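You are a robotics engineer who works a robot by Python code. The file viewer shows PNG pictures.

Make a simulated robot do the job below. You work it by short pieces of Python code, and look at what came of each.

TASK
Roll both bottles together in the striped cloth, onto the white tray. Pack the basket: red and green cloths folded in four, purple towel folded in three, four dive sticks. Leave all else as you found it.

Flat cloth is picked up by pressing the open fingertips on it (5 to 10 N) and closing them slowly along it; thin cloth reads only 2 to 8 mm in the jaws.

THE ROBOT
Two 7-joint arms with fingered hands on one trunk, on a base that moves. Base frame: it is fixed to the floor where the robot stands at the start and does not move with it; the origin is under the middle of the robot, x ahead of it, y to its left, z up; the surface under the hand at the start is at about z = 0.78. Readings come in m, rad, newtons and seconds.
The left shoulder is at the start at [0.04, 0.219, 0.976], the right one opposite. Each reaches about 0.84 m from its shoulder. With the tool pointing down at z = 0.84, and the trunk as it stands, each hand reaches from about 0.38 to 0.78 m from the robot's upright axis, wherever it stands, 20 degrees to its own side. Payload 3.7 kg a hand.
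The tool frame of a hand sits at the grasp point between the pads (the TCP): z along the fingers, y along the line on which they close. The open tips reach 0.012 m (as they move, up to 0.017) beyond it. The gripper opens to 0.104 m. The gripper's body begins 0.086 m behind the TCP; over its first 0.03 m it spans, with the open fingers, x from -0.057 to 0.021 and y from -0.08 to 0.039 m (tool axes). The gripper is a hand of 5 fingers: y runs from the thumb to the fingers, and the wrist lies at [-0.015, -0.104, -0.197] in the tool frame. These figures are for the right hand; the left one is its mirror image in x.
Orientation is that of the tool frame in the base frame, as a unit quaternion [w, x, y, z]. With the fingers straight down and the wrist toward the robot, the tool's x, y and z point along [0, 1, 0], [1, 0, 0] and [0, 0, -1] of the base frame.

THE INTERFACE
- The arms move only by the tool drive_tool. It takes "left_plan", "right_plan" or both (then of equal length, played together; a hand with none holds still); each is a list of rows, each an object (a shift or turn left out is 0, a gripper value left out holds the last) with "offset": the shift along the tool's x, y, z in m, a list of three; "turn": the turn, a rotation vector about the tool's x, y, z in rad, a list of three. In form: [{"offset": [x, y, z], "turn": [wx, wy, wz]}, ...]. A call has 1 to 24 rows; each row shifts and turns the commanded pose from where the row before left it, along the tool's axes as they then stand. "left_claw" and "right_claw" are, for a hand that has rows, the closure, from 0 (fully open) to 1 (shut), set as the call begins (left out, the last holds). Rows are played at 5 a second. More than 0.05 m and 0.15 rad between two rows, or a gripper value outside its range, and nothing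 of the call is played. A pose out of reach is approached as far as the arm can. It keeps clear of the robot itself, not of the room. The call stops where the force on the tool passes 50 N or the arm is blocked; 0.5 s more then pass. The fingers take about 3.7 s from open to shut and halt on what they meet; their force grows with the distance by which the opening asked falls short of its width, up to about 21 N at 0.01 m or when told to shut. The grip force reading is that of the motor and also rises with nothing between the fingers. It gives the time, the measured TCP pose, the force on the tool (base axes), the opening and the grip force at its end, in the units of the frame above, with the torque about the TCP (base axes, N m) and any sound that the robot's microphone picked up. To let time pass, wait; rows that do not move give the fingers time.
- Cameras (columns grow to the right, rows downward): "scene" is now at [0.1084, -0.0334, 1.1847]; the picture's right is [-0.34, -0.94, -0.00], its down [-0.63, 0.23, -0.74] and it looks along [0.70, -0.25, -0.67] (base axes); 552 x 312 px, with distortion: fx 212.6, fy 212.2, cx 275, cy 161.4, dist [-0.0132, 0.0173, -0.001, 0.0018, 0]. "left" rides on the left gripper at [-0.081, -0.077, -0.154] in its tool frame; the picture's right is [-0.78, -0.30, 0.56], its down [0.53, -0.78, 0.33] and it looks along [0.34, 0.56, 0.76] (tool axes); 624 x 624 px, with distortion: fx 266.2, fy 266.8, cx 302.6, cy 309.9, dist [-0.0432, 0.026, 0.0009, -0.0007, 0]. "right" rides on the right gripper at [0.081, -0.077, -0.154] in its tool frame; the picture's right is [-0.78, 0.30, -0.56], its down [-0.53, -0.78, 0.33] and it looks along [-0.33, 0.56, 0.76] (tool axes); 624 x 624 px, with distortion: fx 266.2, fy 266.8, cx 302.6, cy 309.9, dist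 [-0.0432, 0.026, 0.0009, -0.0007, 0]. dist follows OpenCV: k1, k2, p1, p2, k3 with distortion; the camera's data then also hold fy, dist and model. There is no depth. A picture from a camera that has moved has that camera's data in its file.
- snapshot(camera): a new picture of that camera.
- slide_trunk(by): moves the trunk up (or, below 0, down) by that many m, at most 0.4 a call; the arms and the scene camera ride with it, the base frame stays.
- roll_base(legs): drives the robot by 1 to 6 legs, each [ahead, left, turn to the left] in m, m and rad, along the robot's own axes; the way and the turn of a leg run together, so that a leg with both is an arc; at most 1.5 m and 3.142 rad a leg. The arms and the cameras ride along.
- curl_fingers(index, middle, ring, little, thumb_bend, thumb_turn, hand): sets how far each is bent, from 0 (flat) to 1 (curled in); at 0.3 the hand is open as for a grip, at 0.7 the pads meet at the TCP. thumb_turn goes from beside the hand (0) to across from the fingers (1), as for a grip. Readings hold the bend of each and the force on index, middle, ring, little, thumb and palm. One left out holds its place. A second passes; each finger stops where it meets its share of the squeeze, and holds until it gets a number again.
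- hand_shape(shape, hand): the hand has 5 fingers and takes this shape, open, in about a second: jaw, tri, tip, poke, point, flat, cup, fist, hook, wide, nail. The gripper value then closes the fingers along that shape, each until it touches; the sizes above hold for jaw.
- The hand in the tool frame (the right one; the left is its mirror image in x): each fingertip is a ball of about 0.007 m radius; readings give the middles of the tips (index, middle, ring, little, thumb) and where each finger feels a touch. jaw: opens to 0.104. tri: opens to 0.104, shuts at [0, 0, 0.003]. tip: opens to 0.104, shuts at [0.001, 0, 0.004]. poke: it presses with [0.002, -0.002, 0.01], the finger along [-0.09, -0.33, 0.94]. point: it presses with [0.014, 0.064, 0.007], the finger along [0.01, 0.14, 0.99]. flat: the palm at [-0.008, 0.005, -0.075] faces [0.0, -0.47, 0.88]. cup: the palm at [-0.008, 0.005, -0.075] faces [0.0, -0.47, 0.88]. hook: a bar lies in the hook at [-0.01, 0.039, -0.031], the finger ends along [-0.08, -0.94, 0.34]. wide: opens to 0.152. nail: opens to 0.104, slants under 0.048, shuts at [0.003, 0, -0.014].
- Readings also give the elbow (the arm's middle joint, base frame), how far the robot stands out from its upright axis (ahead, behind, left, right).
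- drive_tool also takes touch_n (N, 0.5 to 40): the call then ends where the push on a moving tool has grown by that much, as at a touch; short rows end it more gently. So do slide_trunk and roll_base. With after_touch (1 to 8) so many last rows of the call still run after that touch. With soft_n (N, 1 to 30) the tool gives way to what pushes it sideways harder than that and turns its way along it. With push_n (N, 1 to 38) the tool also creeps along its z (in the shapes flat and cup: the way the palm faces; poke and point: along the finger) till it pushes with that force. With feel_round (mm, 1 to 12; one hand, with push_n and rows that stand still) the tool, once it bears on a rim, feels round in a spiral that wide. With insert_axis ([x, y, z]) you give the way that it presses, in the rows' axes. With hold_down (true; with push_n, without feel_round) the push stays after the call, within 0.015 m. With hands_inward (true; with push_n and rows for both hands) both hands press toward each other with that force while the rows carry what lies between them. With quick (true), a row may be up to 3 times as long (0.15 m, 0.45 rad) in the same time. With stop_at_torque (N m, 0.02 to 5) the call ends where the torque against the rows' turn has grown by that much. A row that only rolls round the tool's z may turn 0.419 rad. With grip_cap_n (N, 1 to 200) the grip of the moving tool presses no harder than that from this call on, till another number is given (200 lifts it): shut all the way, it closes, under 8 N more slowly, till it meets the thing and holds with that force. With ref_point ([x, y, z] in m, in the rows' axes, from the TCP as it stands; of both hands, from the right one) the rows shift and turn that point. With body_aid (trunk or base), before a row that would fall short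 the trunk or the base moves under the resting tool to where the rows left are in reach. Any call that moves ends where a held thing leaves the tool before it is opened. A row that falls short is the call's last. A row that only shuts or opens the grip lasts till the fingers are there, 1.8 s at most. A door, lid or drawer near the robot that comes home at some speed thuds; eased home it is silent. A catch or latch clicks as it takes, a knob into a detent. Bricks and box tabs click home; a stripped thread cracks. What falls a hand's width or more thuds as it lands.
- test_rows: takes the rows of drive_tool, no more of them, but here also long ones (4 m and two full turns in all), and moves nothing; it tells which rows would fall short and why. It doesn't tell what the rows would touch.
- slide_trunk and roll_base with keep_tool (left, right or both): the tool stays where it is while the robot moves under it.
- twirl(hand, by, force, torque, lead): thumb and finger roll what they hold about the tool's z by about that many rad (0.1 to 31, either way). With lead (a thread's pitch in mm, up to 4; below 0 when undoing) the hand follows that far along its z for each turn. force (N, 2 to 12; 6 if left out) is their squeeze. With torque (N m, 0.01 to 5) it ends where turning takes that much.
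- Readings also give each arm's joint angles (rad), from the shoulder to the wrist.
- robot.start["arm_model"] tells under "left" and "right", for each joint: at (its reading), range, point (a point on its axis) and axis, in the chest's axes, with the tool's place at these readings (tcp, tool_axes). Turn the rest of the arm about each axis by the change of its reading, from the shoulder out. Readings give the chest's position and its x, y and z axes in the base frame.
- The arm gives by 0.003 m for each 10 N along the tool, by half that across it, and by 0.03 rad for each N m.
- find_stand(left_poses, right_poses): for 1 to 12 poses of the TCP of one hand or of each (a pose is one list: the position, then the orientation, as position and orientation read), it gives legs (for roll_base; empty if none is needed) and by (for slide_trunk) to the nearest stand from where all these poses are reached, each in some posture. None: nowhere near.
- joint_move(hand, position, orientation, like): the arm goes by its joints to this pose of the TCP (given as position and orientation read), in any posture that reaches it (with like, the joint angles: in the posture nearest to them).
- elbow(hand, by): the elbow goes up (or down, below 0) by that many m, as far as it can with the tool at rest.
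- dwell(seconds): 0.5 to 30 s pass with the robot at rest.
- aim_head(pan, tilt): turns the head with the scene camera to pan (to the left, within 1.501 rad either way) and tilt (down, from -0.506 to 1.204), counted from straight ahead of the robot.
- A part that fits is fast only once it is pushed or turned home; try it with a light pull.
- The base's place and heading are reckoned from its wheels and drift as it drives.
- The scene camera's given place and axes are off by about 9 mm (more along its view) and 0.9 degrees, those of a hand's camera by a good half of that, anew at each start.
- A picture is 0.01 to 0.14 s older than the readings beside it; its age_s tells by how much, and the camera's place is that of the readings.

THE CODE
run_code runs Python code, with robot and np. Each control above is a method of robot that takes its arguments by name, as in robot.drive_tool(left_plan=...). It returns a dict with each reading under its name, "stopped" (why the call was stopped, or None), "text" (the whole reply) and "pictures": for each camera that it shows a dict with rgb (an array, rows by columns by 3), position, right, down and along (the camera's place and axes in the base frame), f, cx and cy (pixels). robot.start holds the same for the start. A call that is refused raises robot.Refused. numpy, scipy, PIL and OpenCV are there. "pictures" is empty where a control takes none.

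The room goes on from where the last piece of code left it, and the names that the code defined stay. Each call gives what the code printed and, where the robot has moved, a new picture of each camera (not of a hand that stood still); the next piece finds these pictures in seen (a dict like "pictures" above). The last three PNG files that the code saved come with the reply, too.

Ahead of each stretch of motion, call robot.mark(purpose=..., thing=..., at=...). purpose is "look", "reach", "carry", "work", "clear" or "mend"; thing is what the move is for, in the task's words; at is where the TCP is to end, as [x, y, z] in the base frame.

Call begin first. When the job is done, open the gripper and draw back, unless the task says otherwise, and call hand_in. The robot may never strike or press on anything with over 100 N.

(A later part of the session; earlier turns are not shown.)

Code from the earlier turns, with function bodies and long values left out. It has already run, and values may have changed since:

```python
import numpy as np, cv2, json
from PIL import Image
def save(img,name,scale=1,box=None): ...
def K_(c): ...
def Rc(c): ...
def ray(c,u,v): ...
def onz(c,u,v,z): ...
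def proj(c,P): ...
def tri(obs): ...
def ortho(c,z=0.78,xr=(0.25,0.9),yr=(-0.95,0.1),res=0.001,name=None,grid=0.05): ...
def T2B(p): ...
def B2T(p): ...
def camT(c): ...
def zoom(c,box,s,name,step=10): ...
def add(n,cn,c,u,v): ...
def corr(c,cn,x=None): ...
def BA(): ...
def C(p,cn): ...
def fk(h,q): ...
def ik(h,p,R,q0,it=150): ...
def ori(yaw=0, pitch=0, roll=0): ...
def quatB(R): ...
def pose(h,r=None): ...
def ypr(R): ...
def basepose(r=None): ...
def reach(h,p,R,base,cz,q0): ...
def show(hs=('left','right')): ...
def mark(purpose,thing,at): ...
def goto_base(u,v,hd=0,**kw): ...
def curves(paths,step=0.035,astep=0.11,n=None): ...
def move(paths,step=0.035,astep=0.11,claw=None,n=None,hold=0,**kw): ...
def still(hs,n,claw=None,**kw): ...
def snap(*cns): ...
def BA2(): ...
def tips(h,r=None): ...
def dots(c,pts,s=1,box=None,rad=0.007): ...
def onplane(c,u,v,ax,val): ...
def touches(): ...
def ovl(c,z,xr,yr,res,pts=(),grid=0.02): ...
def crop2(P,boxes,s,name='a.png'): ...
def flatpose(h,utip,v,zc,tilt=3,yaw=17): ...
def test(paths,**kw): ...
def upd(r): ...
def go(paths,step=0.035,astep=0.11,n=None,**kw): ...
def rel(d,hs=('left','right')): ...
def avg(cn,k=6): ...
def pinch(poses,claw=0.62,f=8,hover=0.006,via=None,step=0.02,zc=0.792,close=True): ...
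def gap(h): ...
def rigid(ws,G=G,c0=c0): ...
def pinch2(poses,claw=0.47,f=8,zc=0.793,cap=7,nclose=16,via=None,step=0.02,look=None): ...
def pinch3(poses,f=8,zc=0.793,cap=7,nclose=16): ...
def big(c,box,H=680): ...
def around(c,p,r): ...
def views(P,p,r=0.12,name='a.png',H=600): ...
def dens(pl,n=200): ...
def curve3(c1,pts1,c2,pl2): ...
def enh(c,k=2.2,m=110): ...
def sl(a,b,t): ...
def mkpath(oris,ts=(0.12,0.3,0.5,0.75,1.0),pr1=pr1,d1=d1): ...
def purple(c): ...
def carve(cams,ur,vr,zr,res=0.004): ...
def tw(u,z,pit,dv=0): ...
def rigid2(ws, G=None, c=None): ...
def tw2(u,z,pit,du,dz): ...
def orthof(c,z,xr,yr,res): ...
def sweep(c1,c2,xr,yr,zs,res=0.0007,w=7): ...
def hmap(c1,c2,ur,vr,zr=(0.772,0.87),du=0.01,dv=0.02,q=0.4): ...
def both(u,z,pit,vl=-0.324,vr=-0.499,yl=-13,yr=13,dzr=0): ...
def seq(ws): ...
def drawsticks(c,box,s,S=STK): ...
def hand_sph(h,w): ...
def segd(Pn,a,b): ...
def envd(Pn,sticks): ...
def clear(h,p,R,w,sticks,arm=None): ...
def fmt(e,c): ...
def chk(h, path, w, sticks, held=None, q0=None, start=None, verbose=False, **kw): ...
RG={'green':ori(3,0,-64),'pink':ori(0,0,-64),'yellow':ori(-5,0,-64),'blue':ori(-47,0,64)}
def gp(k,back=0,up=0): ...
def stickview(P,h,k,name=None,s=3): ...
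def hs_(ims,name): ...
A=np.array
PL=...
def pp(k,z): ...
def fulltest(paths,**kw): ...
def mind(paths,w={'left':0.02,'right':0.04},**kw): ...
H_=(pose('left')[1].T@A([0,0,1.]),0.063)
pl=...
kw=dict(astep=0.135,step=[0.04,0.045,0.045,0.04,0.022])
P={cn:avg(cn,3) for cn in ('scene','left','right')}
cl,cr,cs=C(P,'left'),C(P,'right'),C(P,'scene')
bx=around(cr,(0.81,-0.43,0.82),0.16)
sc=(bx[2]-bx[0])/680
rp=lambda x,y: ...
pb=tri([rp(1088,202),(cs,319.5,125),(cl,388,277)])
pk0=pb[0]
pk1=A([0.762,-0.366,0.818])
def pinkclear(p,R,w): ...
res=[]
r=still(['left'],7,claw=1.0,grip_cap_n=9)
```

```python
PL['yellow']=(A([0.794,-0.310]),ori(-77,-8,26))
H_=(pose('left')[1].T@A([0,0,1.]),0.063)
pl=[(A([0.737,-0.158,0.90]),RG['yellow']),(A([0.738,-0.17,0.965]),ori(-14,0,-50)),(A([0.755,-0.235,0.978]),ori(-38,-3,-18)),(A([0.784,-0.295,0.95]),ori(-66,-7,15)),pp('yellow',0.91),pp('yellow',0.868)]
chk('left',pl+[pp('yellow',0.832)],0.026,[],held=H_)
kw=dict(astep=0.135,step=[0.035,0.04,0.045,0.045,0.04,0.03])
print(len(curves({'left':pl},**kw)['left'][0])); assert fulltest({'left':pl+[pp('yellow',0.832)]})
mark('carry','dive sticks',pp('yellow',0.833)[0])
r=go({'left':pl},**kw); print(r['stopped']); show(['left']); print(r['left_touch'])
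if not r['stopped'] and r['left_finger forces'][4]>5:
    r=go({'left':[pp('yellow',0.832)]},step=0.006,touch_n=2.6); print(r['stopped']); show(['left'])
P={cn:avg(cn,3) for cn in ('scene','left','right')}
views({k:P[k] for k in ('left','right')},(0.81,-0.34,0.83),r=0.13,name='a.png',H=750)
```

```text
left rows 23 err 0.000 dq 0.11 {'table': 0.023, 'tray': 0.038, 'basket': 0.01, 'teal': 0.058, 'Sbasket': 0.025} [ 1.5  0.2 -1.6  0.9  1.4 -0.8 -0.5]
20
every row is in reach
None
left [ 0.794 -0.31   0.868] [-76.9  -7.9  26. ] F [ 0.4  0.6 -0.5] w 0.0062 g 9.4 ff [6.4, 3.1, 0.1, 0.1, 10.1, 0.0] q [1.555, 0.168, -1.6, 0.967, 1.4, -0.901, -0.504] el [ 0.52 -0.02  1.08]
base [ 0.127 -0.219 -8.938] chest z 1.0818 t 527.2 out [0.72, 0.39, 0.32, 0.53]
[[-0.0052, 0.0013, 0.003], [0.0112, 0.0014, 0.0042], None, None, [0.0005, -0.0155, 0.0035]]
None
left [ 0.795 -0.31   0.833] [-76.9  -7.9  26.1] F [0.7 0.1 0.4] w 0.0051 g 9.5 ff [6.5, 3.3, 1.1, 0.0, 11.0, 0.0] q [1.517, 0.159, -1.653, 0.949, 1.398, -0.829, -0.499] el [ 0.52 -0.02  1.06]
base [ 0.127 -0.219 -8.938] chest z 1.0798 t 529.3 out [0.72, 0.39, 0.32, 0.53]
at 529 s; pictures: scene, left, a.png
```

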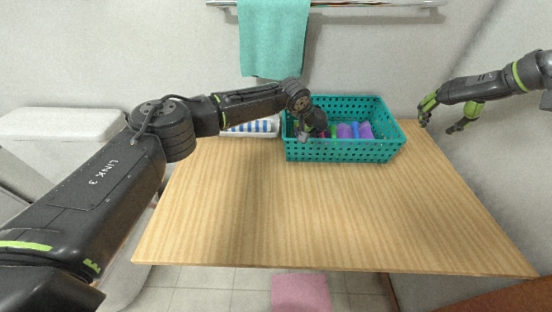

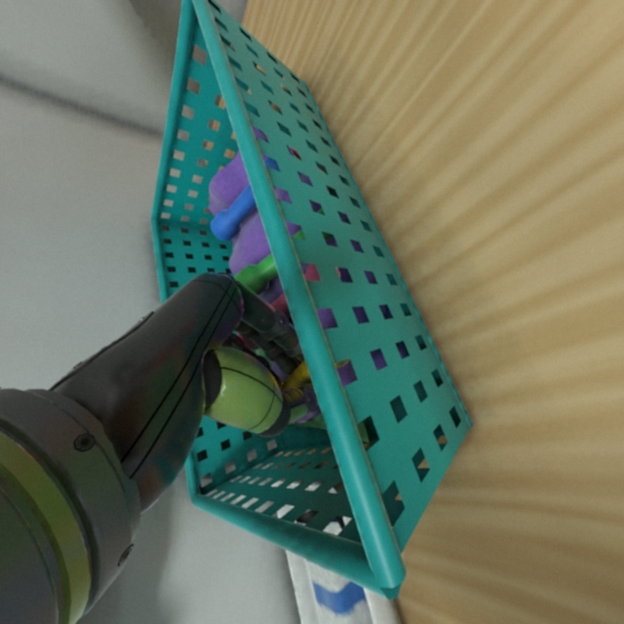

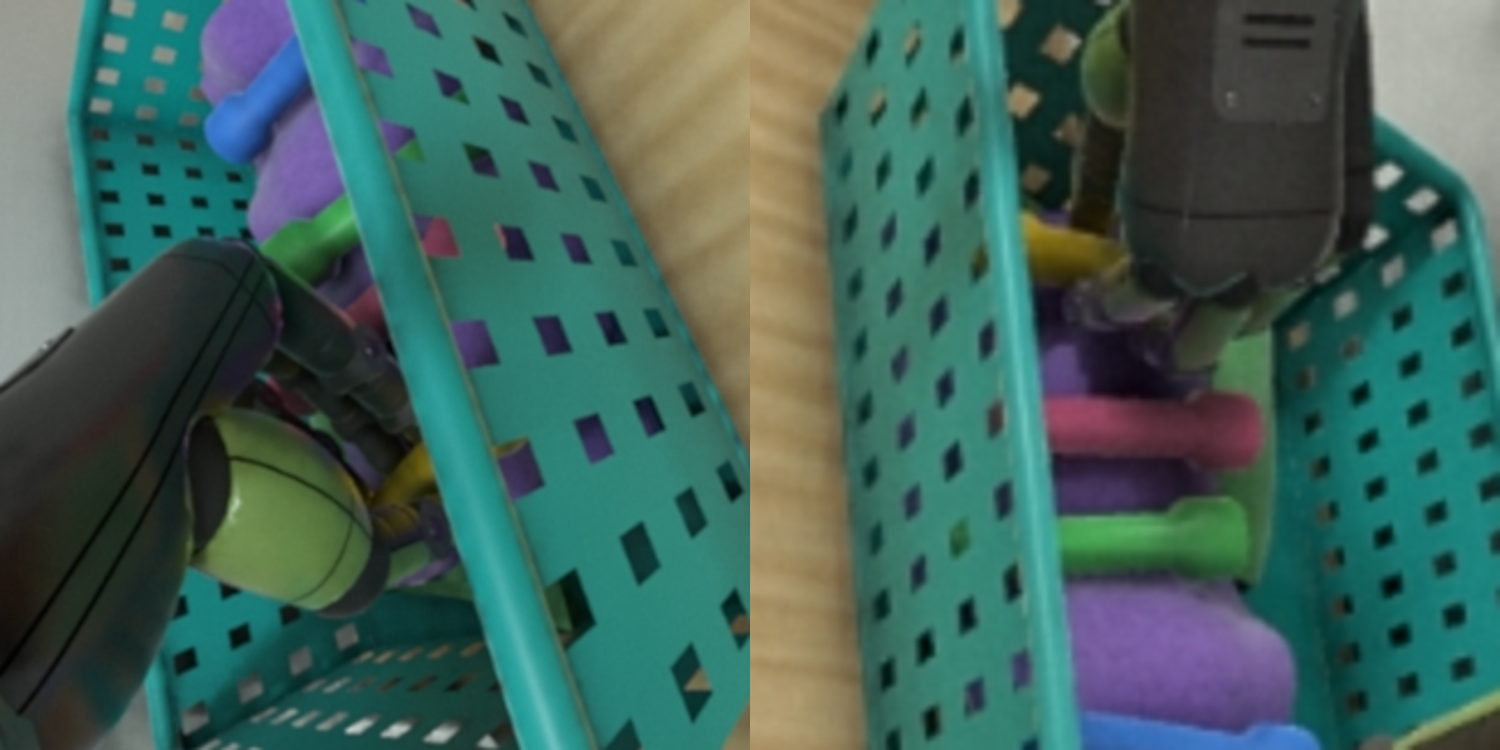

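```python
mark('clear','dive sticks',(0.73,-0.25,0.975))
r=still(['left'],4,claw=0.63); print(r['stopped']); show(['left'])
pl=[(A([0.795,-0.313,0.905]),PL['yellow'][1]),(A([0.775,-0.29,0.955]),ori(-58,-6,14)),(A([0.74,-0.26,0.975]),ori(-30,-5,0))]
chk('left',pl,0.038,[]); assert fulltest({'left':pl})
r=go({'left':pl},astep=0.13); print(r['stopped']); show()
P={cn:avg(cn,5) for cn in ('scene','left','right')}
views({k:P[k] for k in ('left','right')},(0.82,-0.405,0.82),r=0.19,name='a.png',H=850)
zoom(P['scene'],(175,80,430,180),6,'b.png')
```

```text
None
left [ 0.795 -0.31   0.833] [-76.8  -7.9  25.9] F [0.3 0.4 0. ] w 0.0385 g 0.0 ff [0.1, 0.1, 0.0, 0.0, 0.0, 0.0] q [1.517, 0.159, -1.653, 0.948, 1.4, -0.829, -0.499] el [ 0.52 -0.02  1.06]
base [ 0.127 -0.219 -8.938] chest z 1.0798 t 531.4 out [0.73, 0.39, 0.32, 0.53]
left rows 11 err 0.000 dq 0.09 {'basket': 0.01, 'teal': 0.063} [ 1.8  0.4 -1.6  1.2  1.5 -1.2  0.6]
every row is in reach
None
left [ 0.741 -0.26   0.975] [-30.1  -4.9   0.4] F [ 0.5  0.4 -0.5] w 0.0385 g 0.0 ff [0.0, 0.0, 0.0, 0.1, 0.0, 0.0] q [1.785, 0.358, -1.597, 1.246, 1.45, -1.197, 0.564] el [0.51 0.04 1.15]
right [ 0.661 -0.592  0.979] [ 55.3   0.3 -11.8] F [ 0.2 -0.4 -0.3] w 0.0361 g 0.0 ff [0.0, 0.0, 0.1, 0.0, 0.0, 0.0] q [1.585, 0.918, -1.269, 1.318, 1.798, -1.262, -0.801] el [ 0.3  -0.71  1.09]
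base [ 0.127 -0.219 -8.938] chest z 1.0815 t 534.1 out [0.68, 0.39, 0.38, 0.53]
at 534 s; pictures: scene, left, a.png, b.png
```

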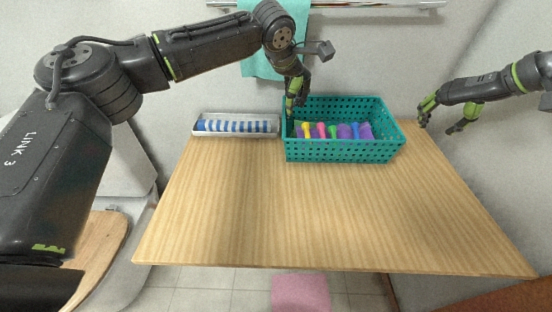

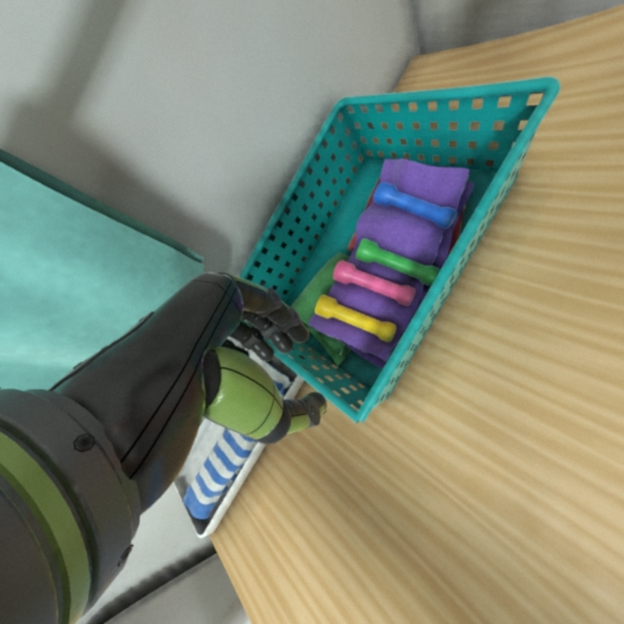

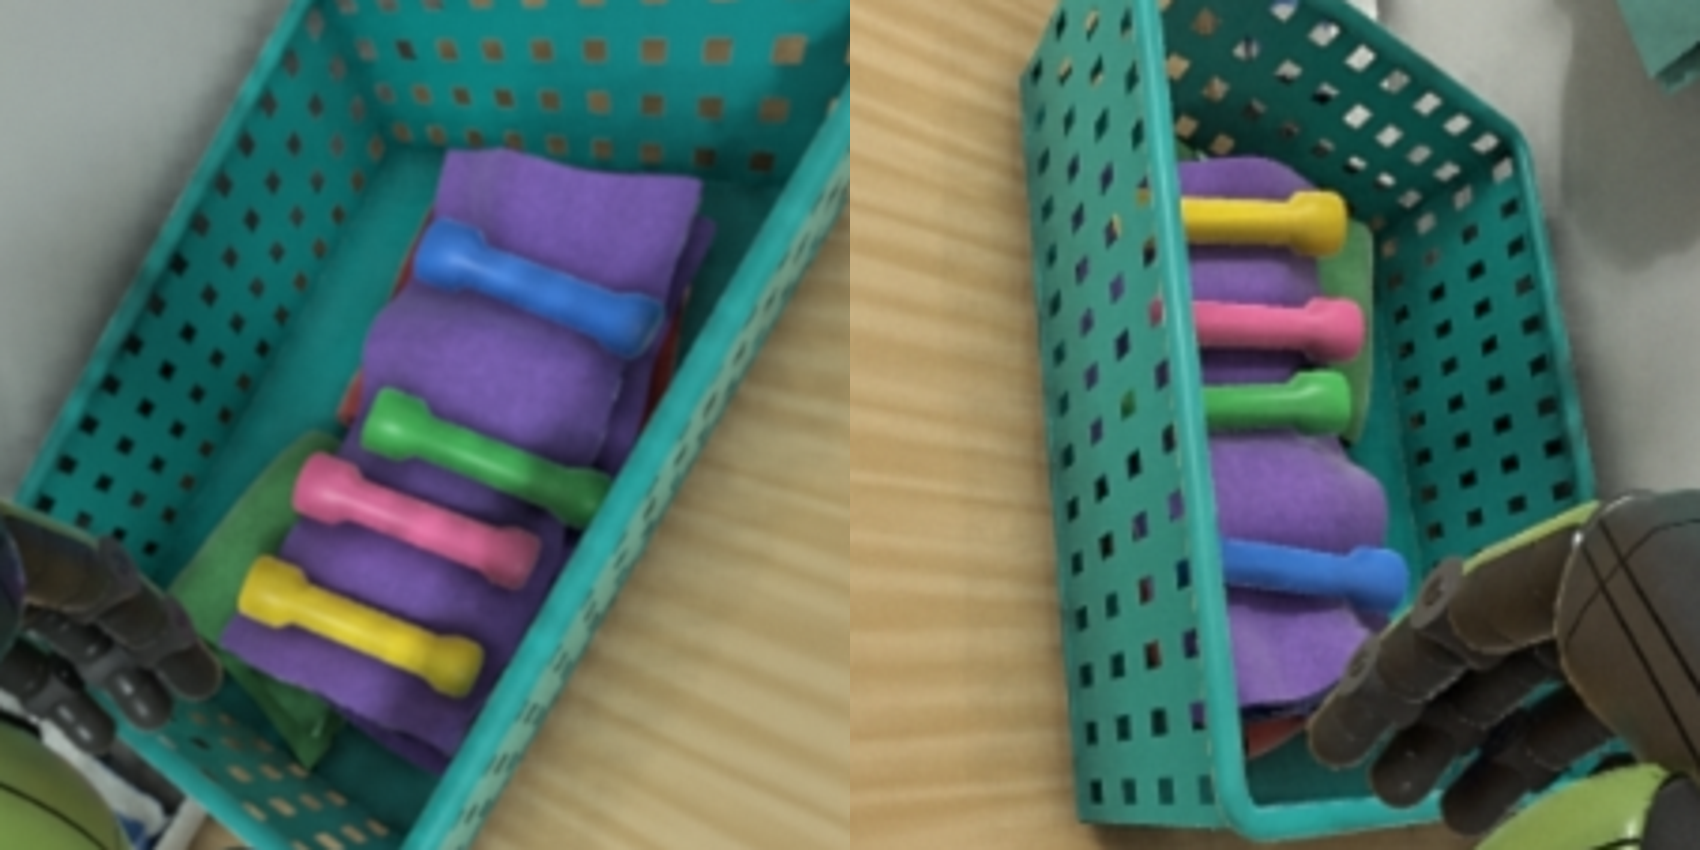

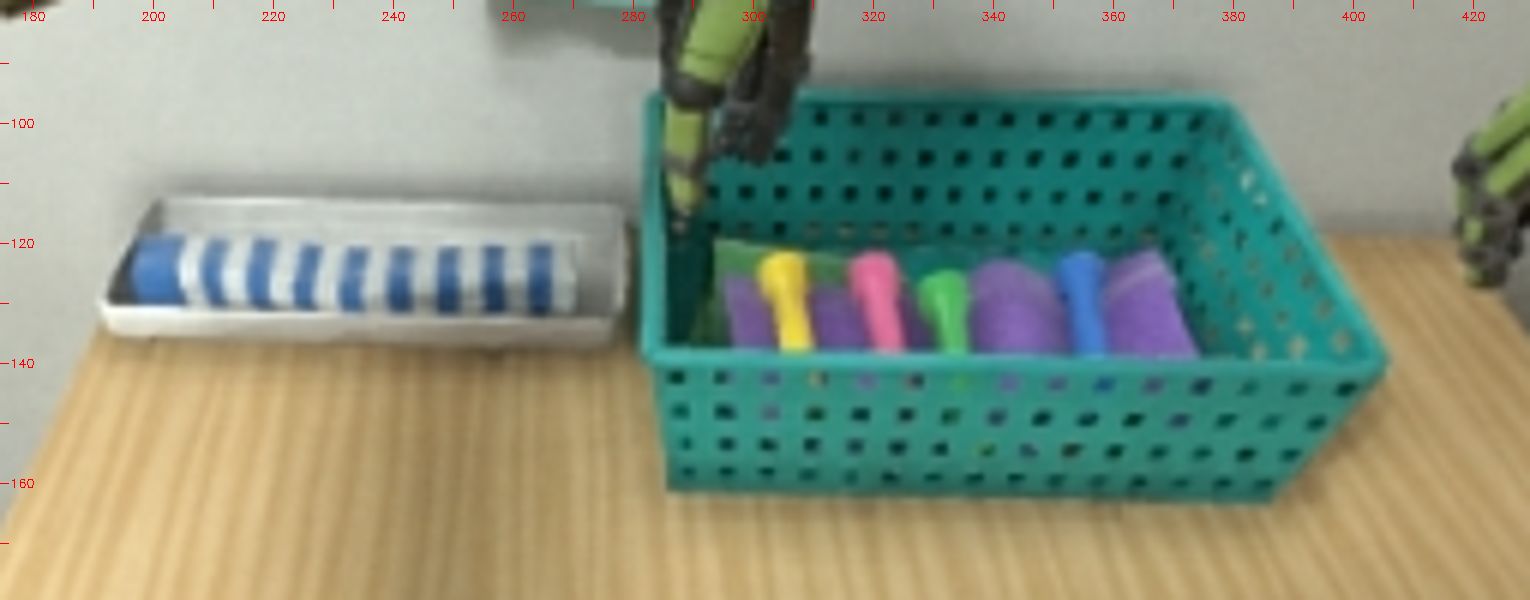

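```python
im0=ortho(C(P,'left'),z=0.815,xr=(0.69,0.97),yr=(-0.6,-0.21),res=0.0004,grid=0.02,name='a.png')
pl=[(A([0.64,-0.17,0.99]),ori(-25,3,0))]; pr=[(A([0.635,-0.575,0.99]),ori(50,3,-10))]
chk('left',pl,0.104,[]); chk('right',pr,0.104,[])
mark('clear','basket',pl[0][0])
r=go({'left':pl,'right':pr},n=11,claw=0.0); print(r['stopped']); show()
P2={cn:avg(cn,5) for cn in ('scene','left','right')}
save(P2['scene']['rgb'],'b.png',scale=2.6)
Image.fromarray(np.hstack([big(P2['left'],around(C(P2,'left'),(0.82,-0.405,0.82),0.2),700),big(P2['left'],around(C(P2,'left'),(0.9,-0.05,0.8),0.19),700)])).save('c.png')
```

```text
left rows 4 err 0.000 dq 0.15 {'teal': 0.068, 'basket': 0.074} [ 1.9  0.8 -1.6  2.   1.3 -1.2  1. ]
right rows 1 err 0.000 dq 0.10 {'rwall': 0.005} [ 1.6  1.  -1.3  1.5  1.8 -1.2 -0.6]
None
left [ 0.64  -0.169  0.991] [-25.1   2.8  -0. ] F [ 0.9  0.2 -0.5] w 0.101 g 0.0 ff [0.1, 0.0, 0.0, 0.1, 0.1, 0.1] q [1.869, 0.806, -1.592, 1.976, 1.281, -1.239, 0.963] el [0.45 0.17 1.15]
right [ 0.635 -0.574  0.99 ] [50.3  2.7 -9.8] F [ 0.4 -0.4 -0.2] w 0.103 g 0.0 ff [0.0, 0.0, 0.0, 0.0, 0.1, 0.0] q [1.581, 1.004, -1.253, 1.497, 1.777, -1.22, -0.599] el [ 0.28 -0.72  1.09]
base [ 0.127 -0.219 -8.938] chest z 1.0811 t 536.9 out [0.63, 0.39, 0.5, 0.55]
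at 537 s; pictures: scene, right, left, a.png, b.png, c.png
```

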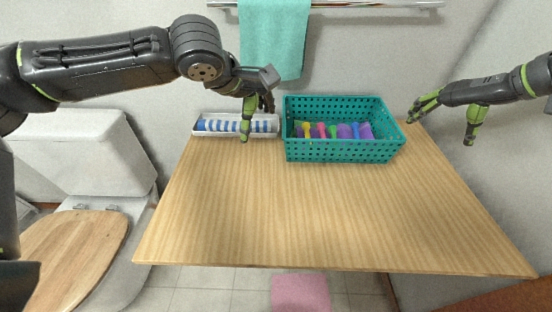

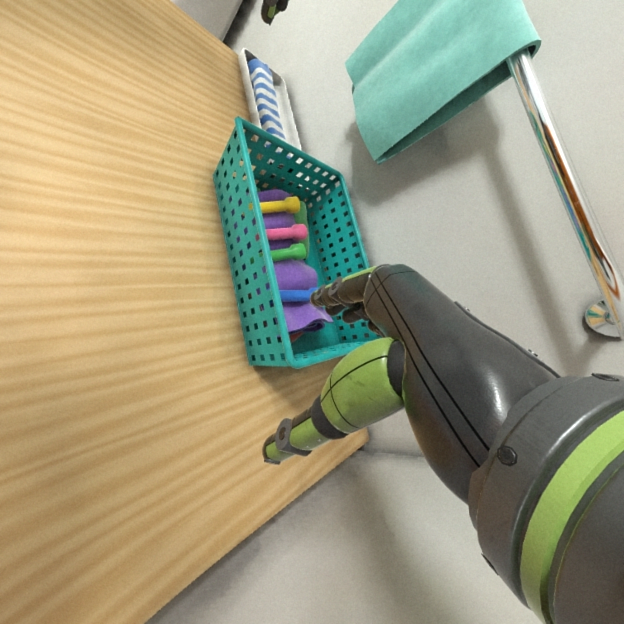

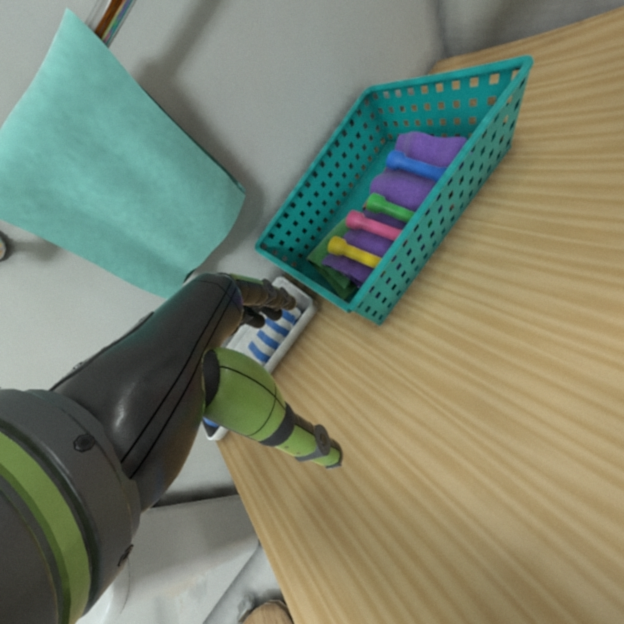

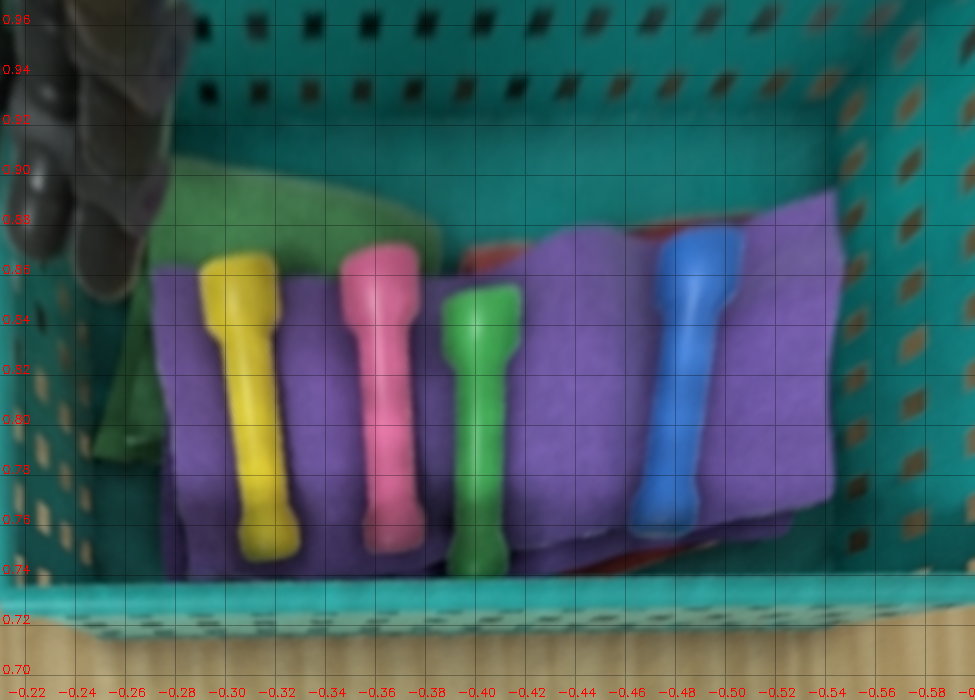

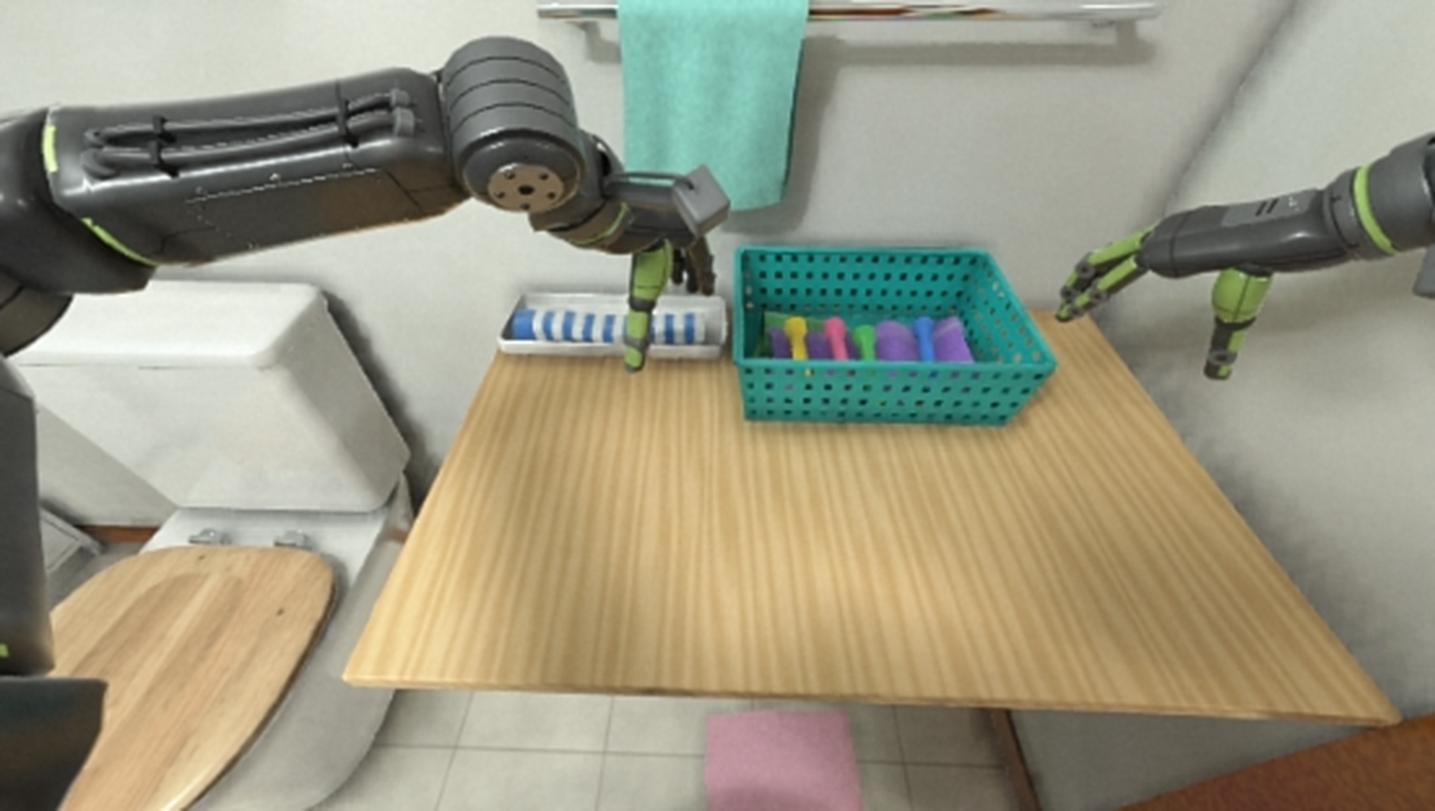

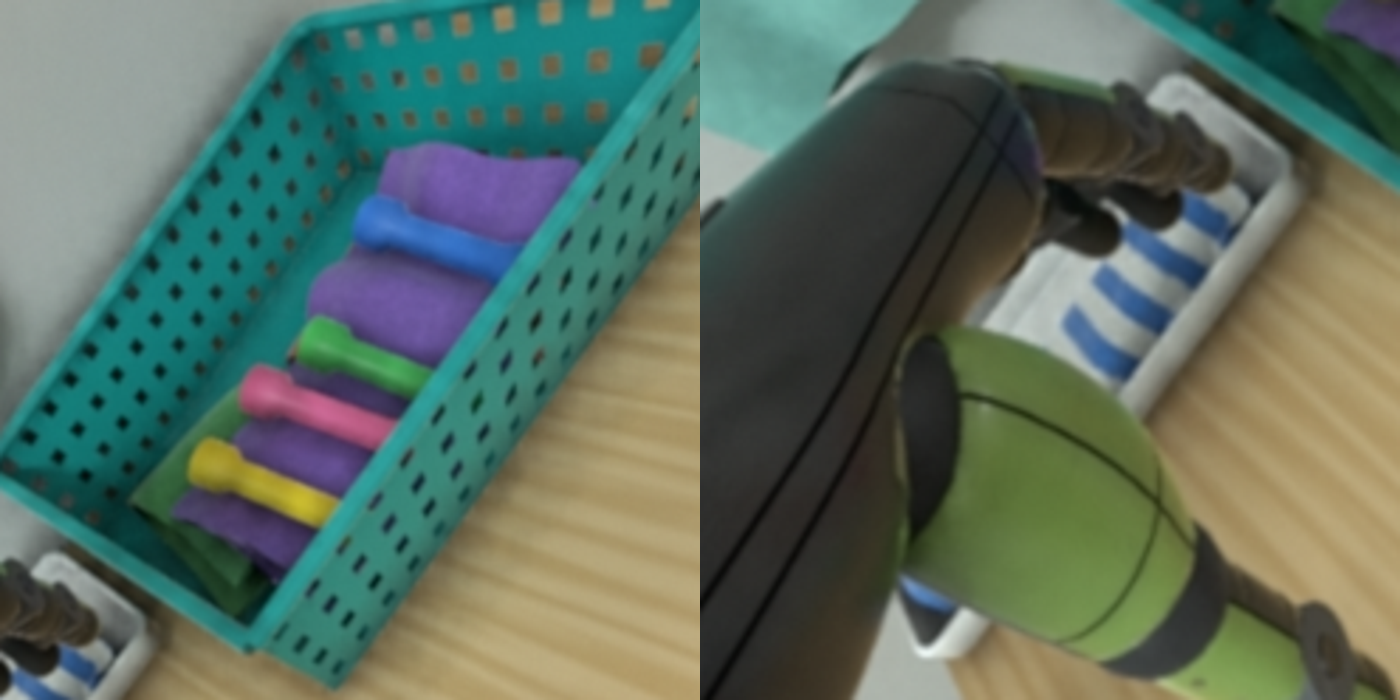

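Request:
hand_in()

```text
Handed in.
```

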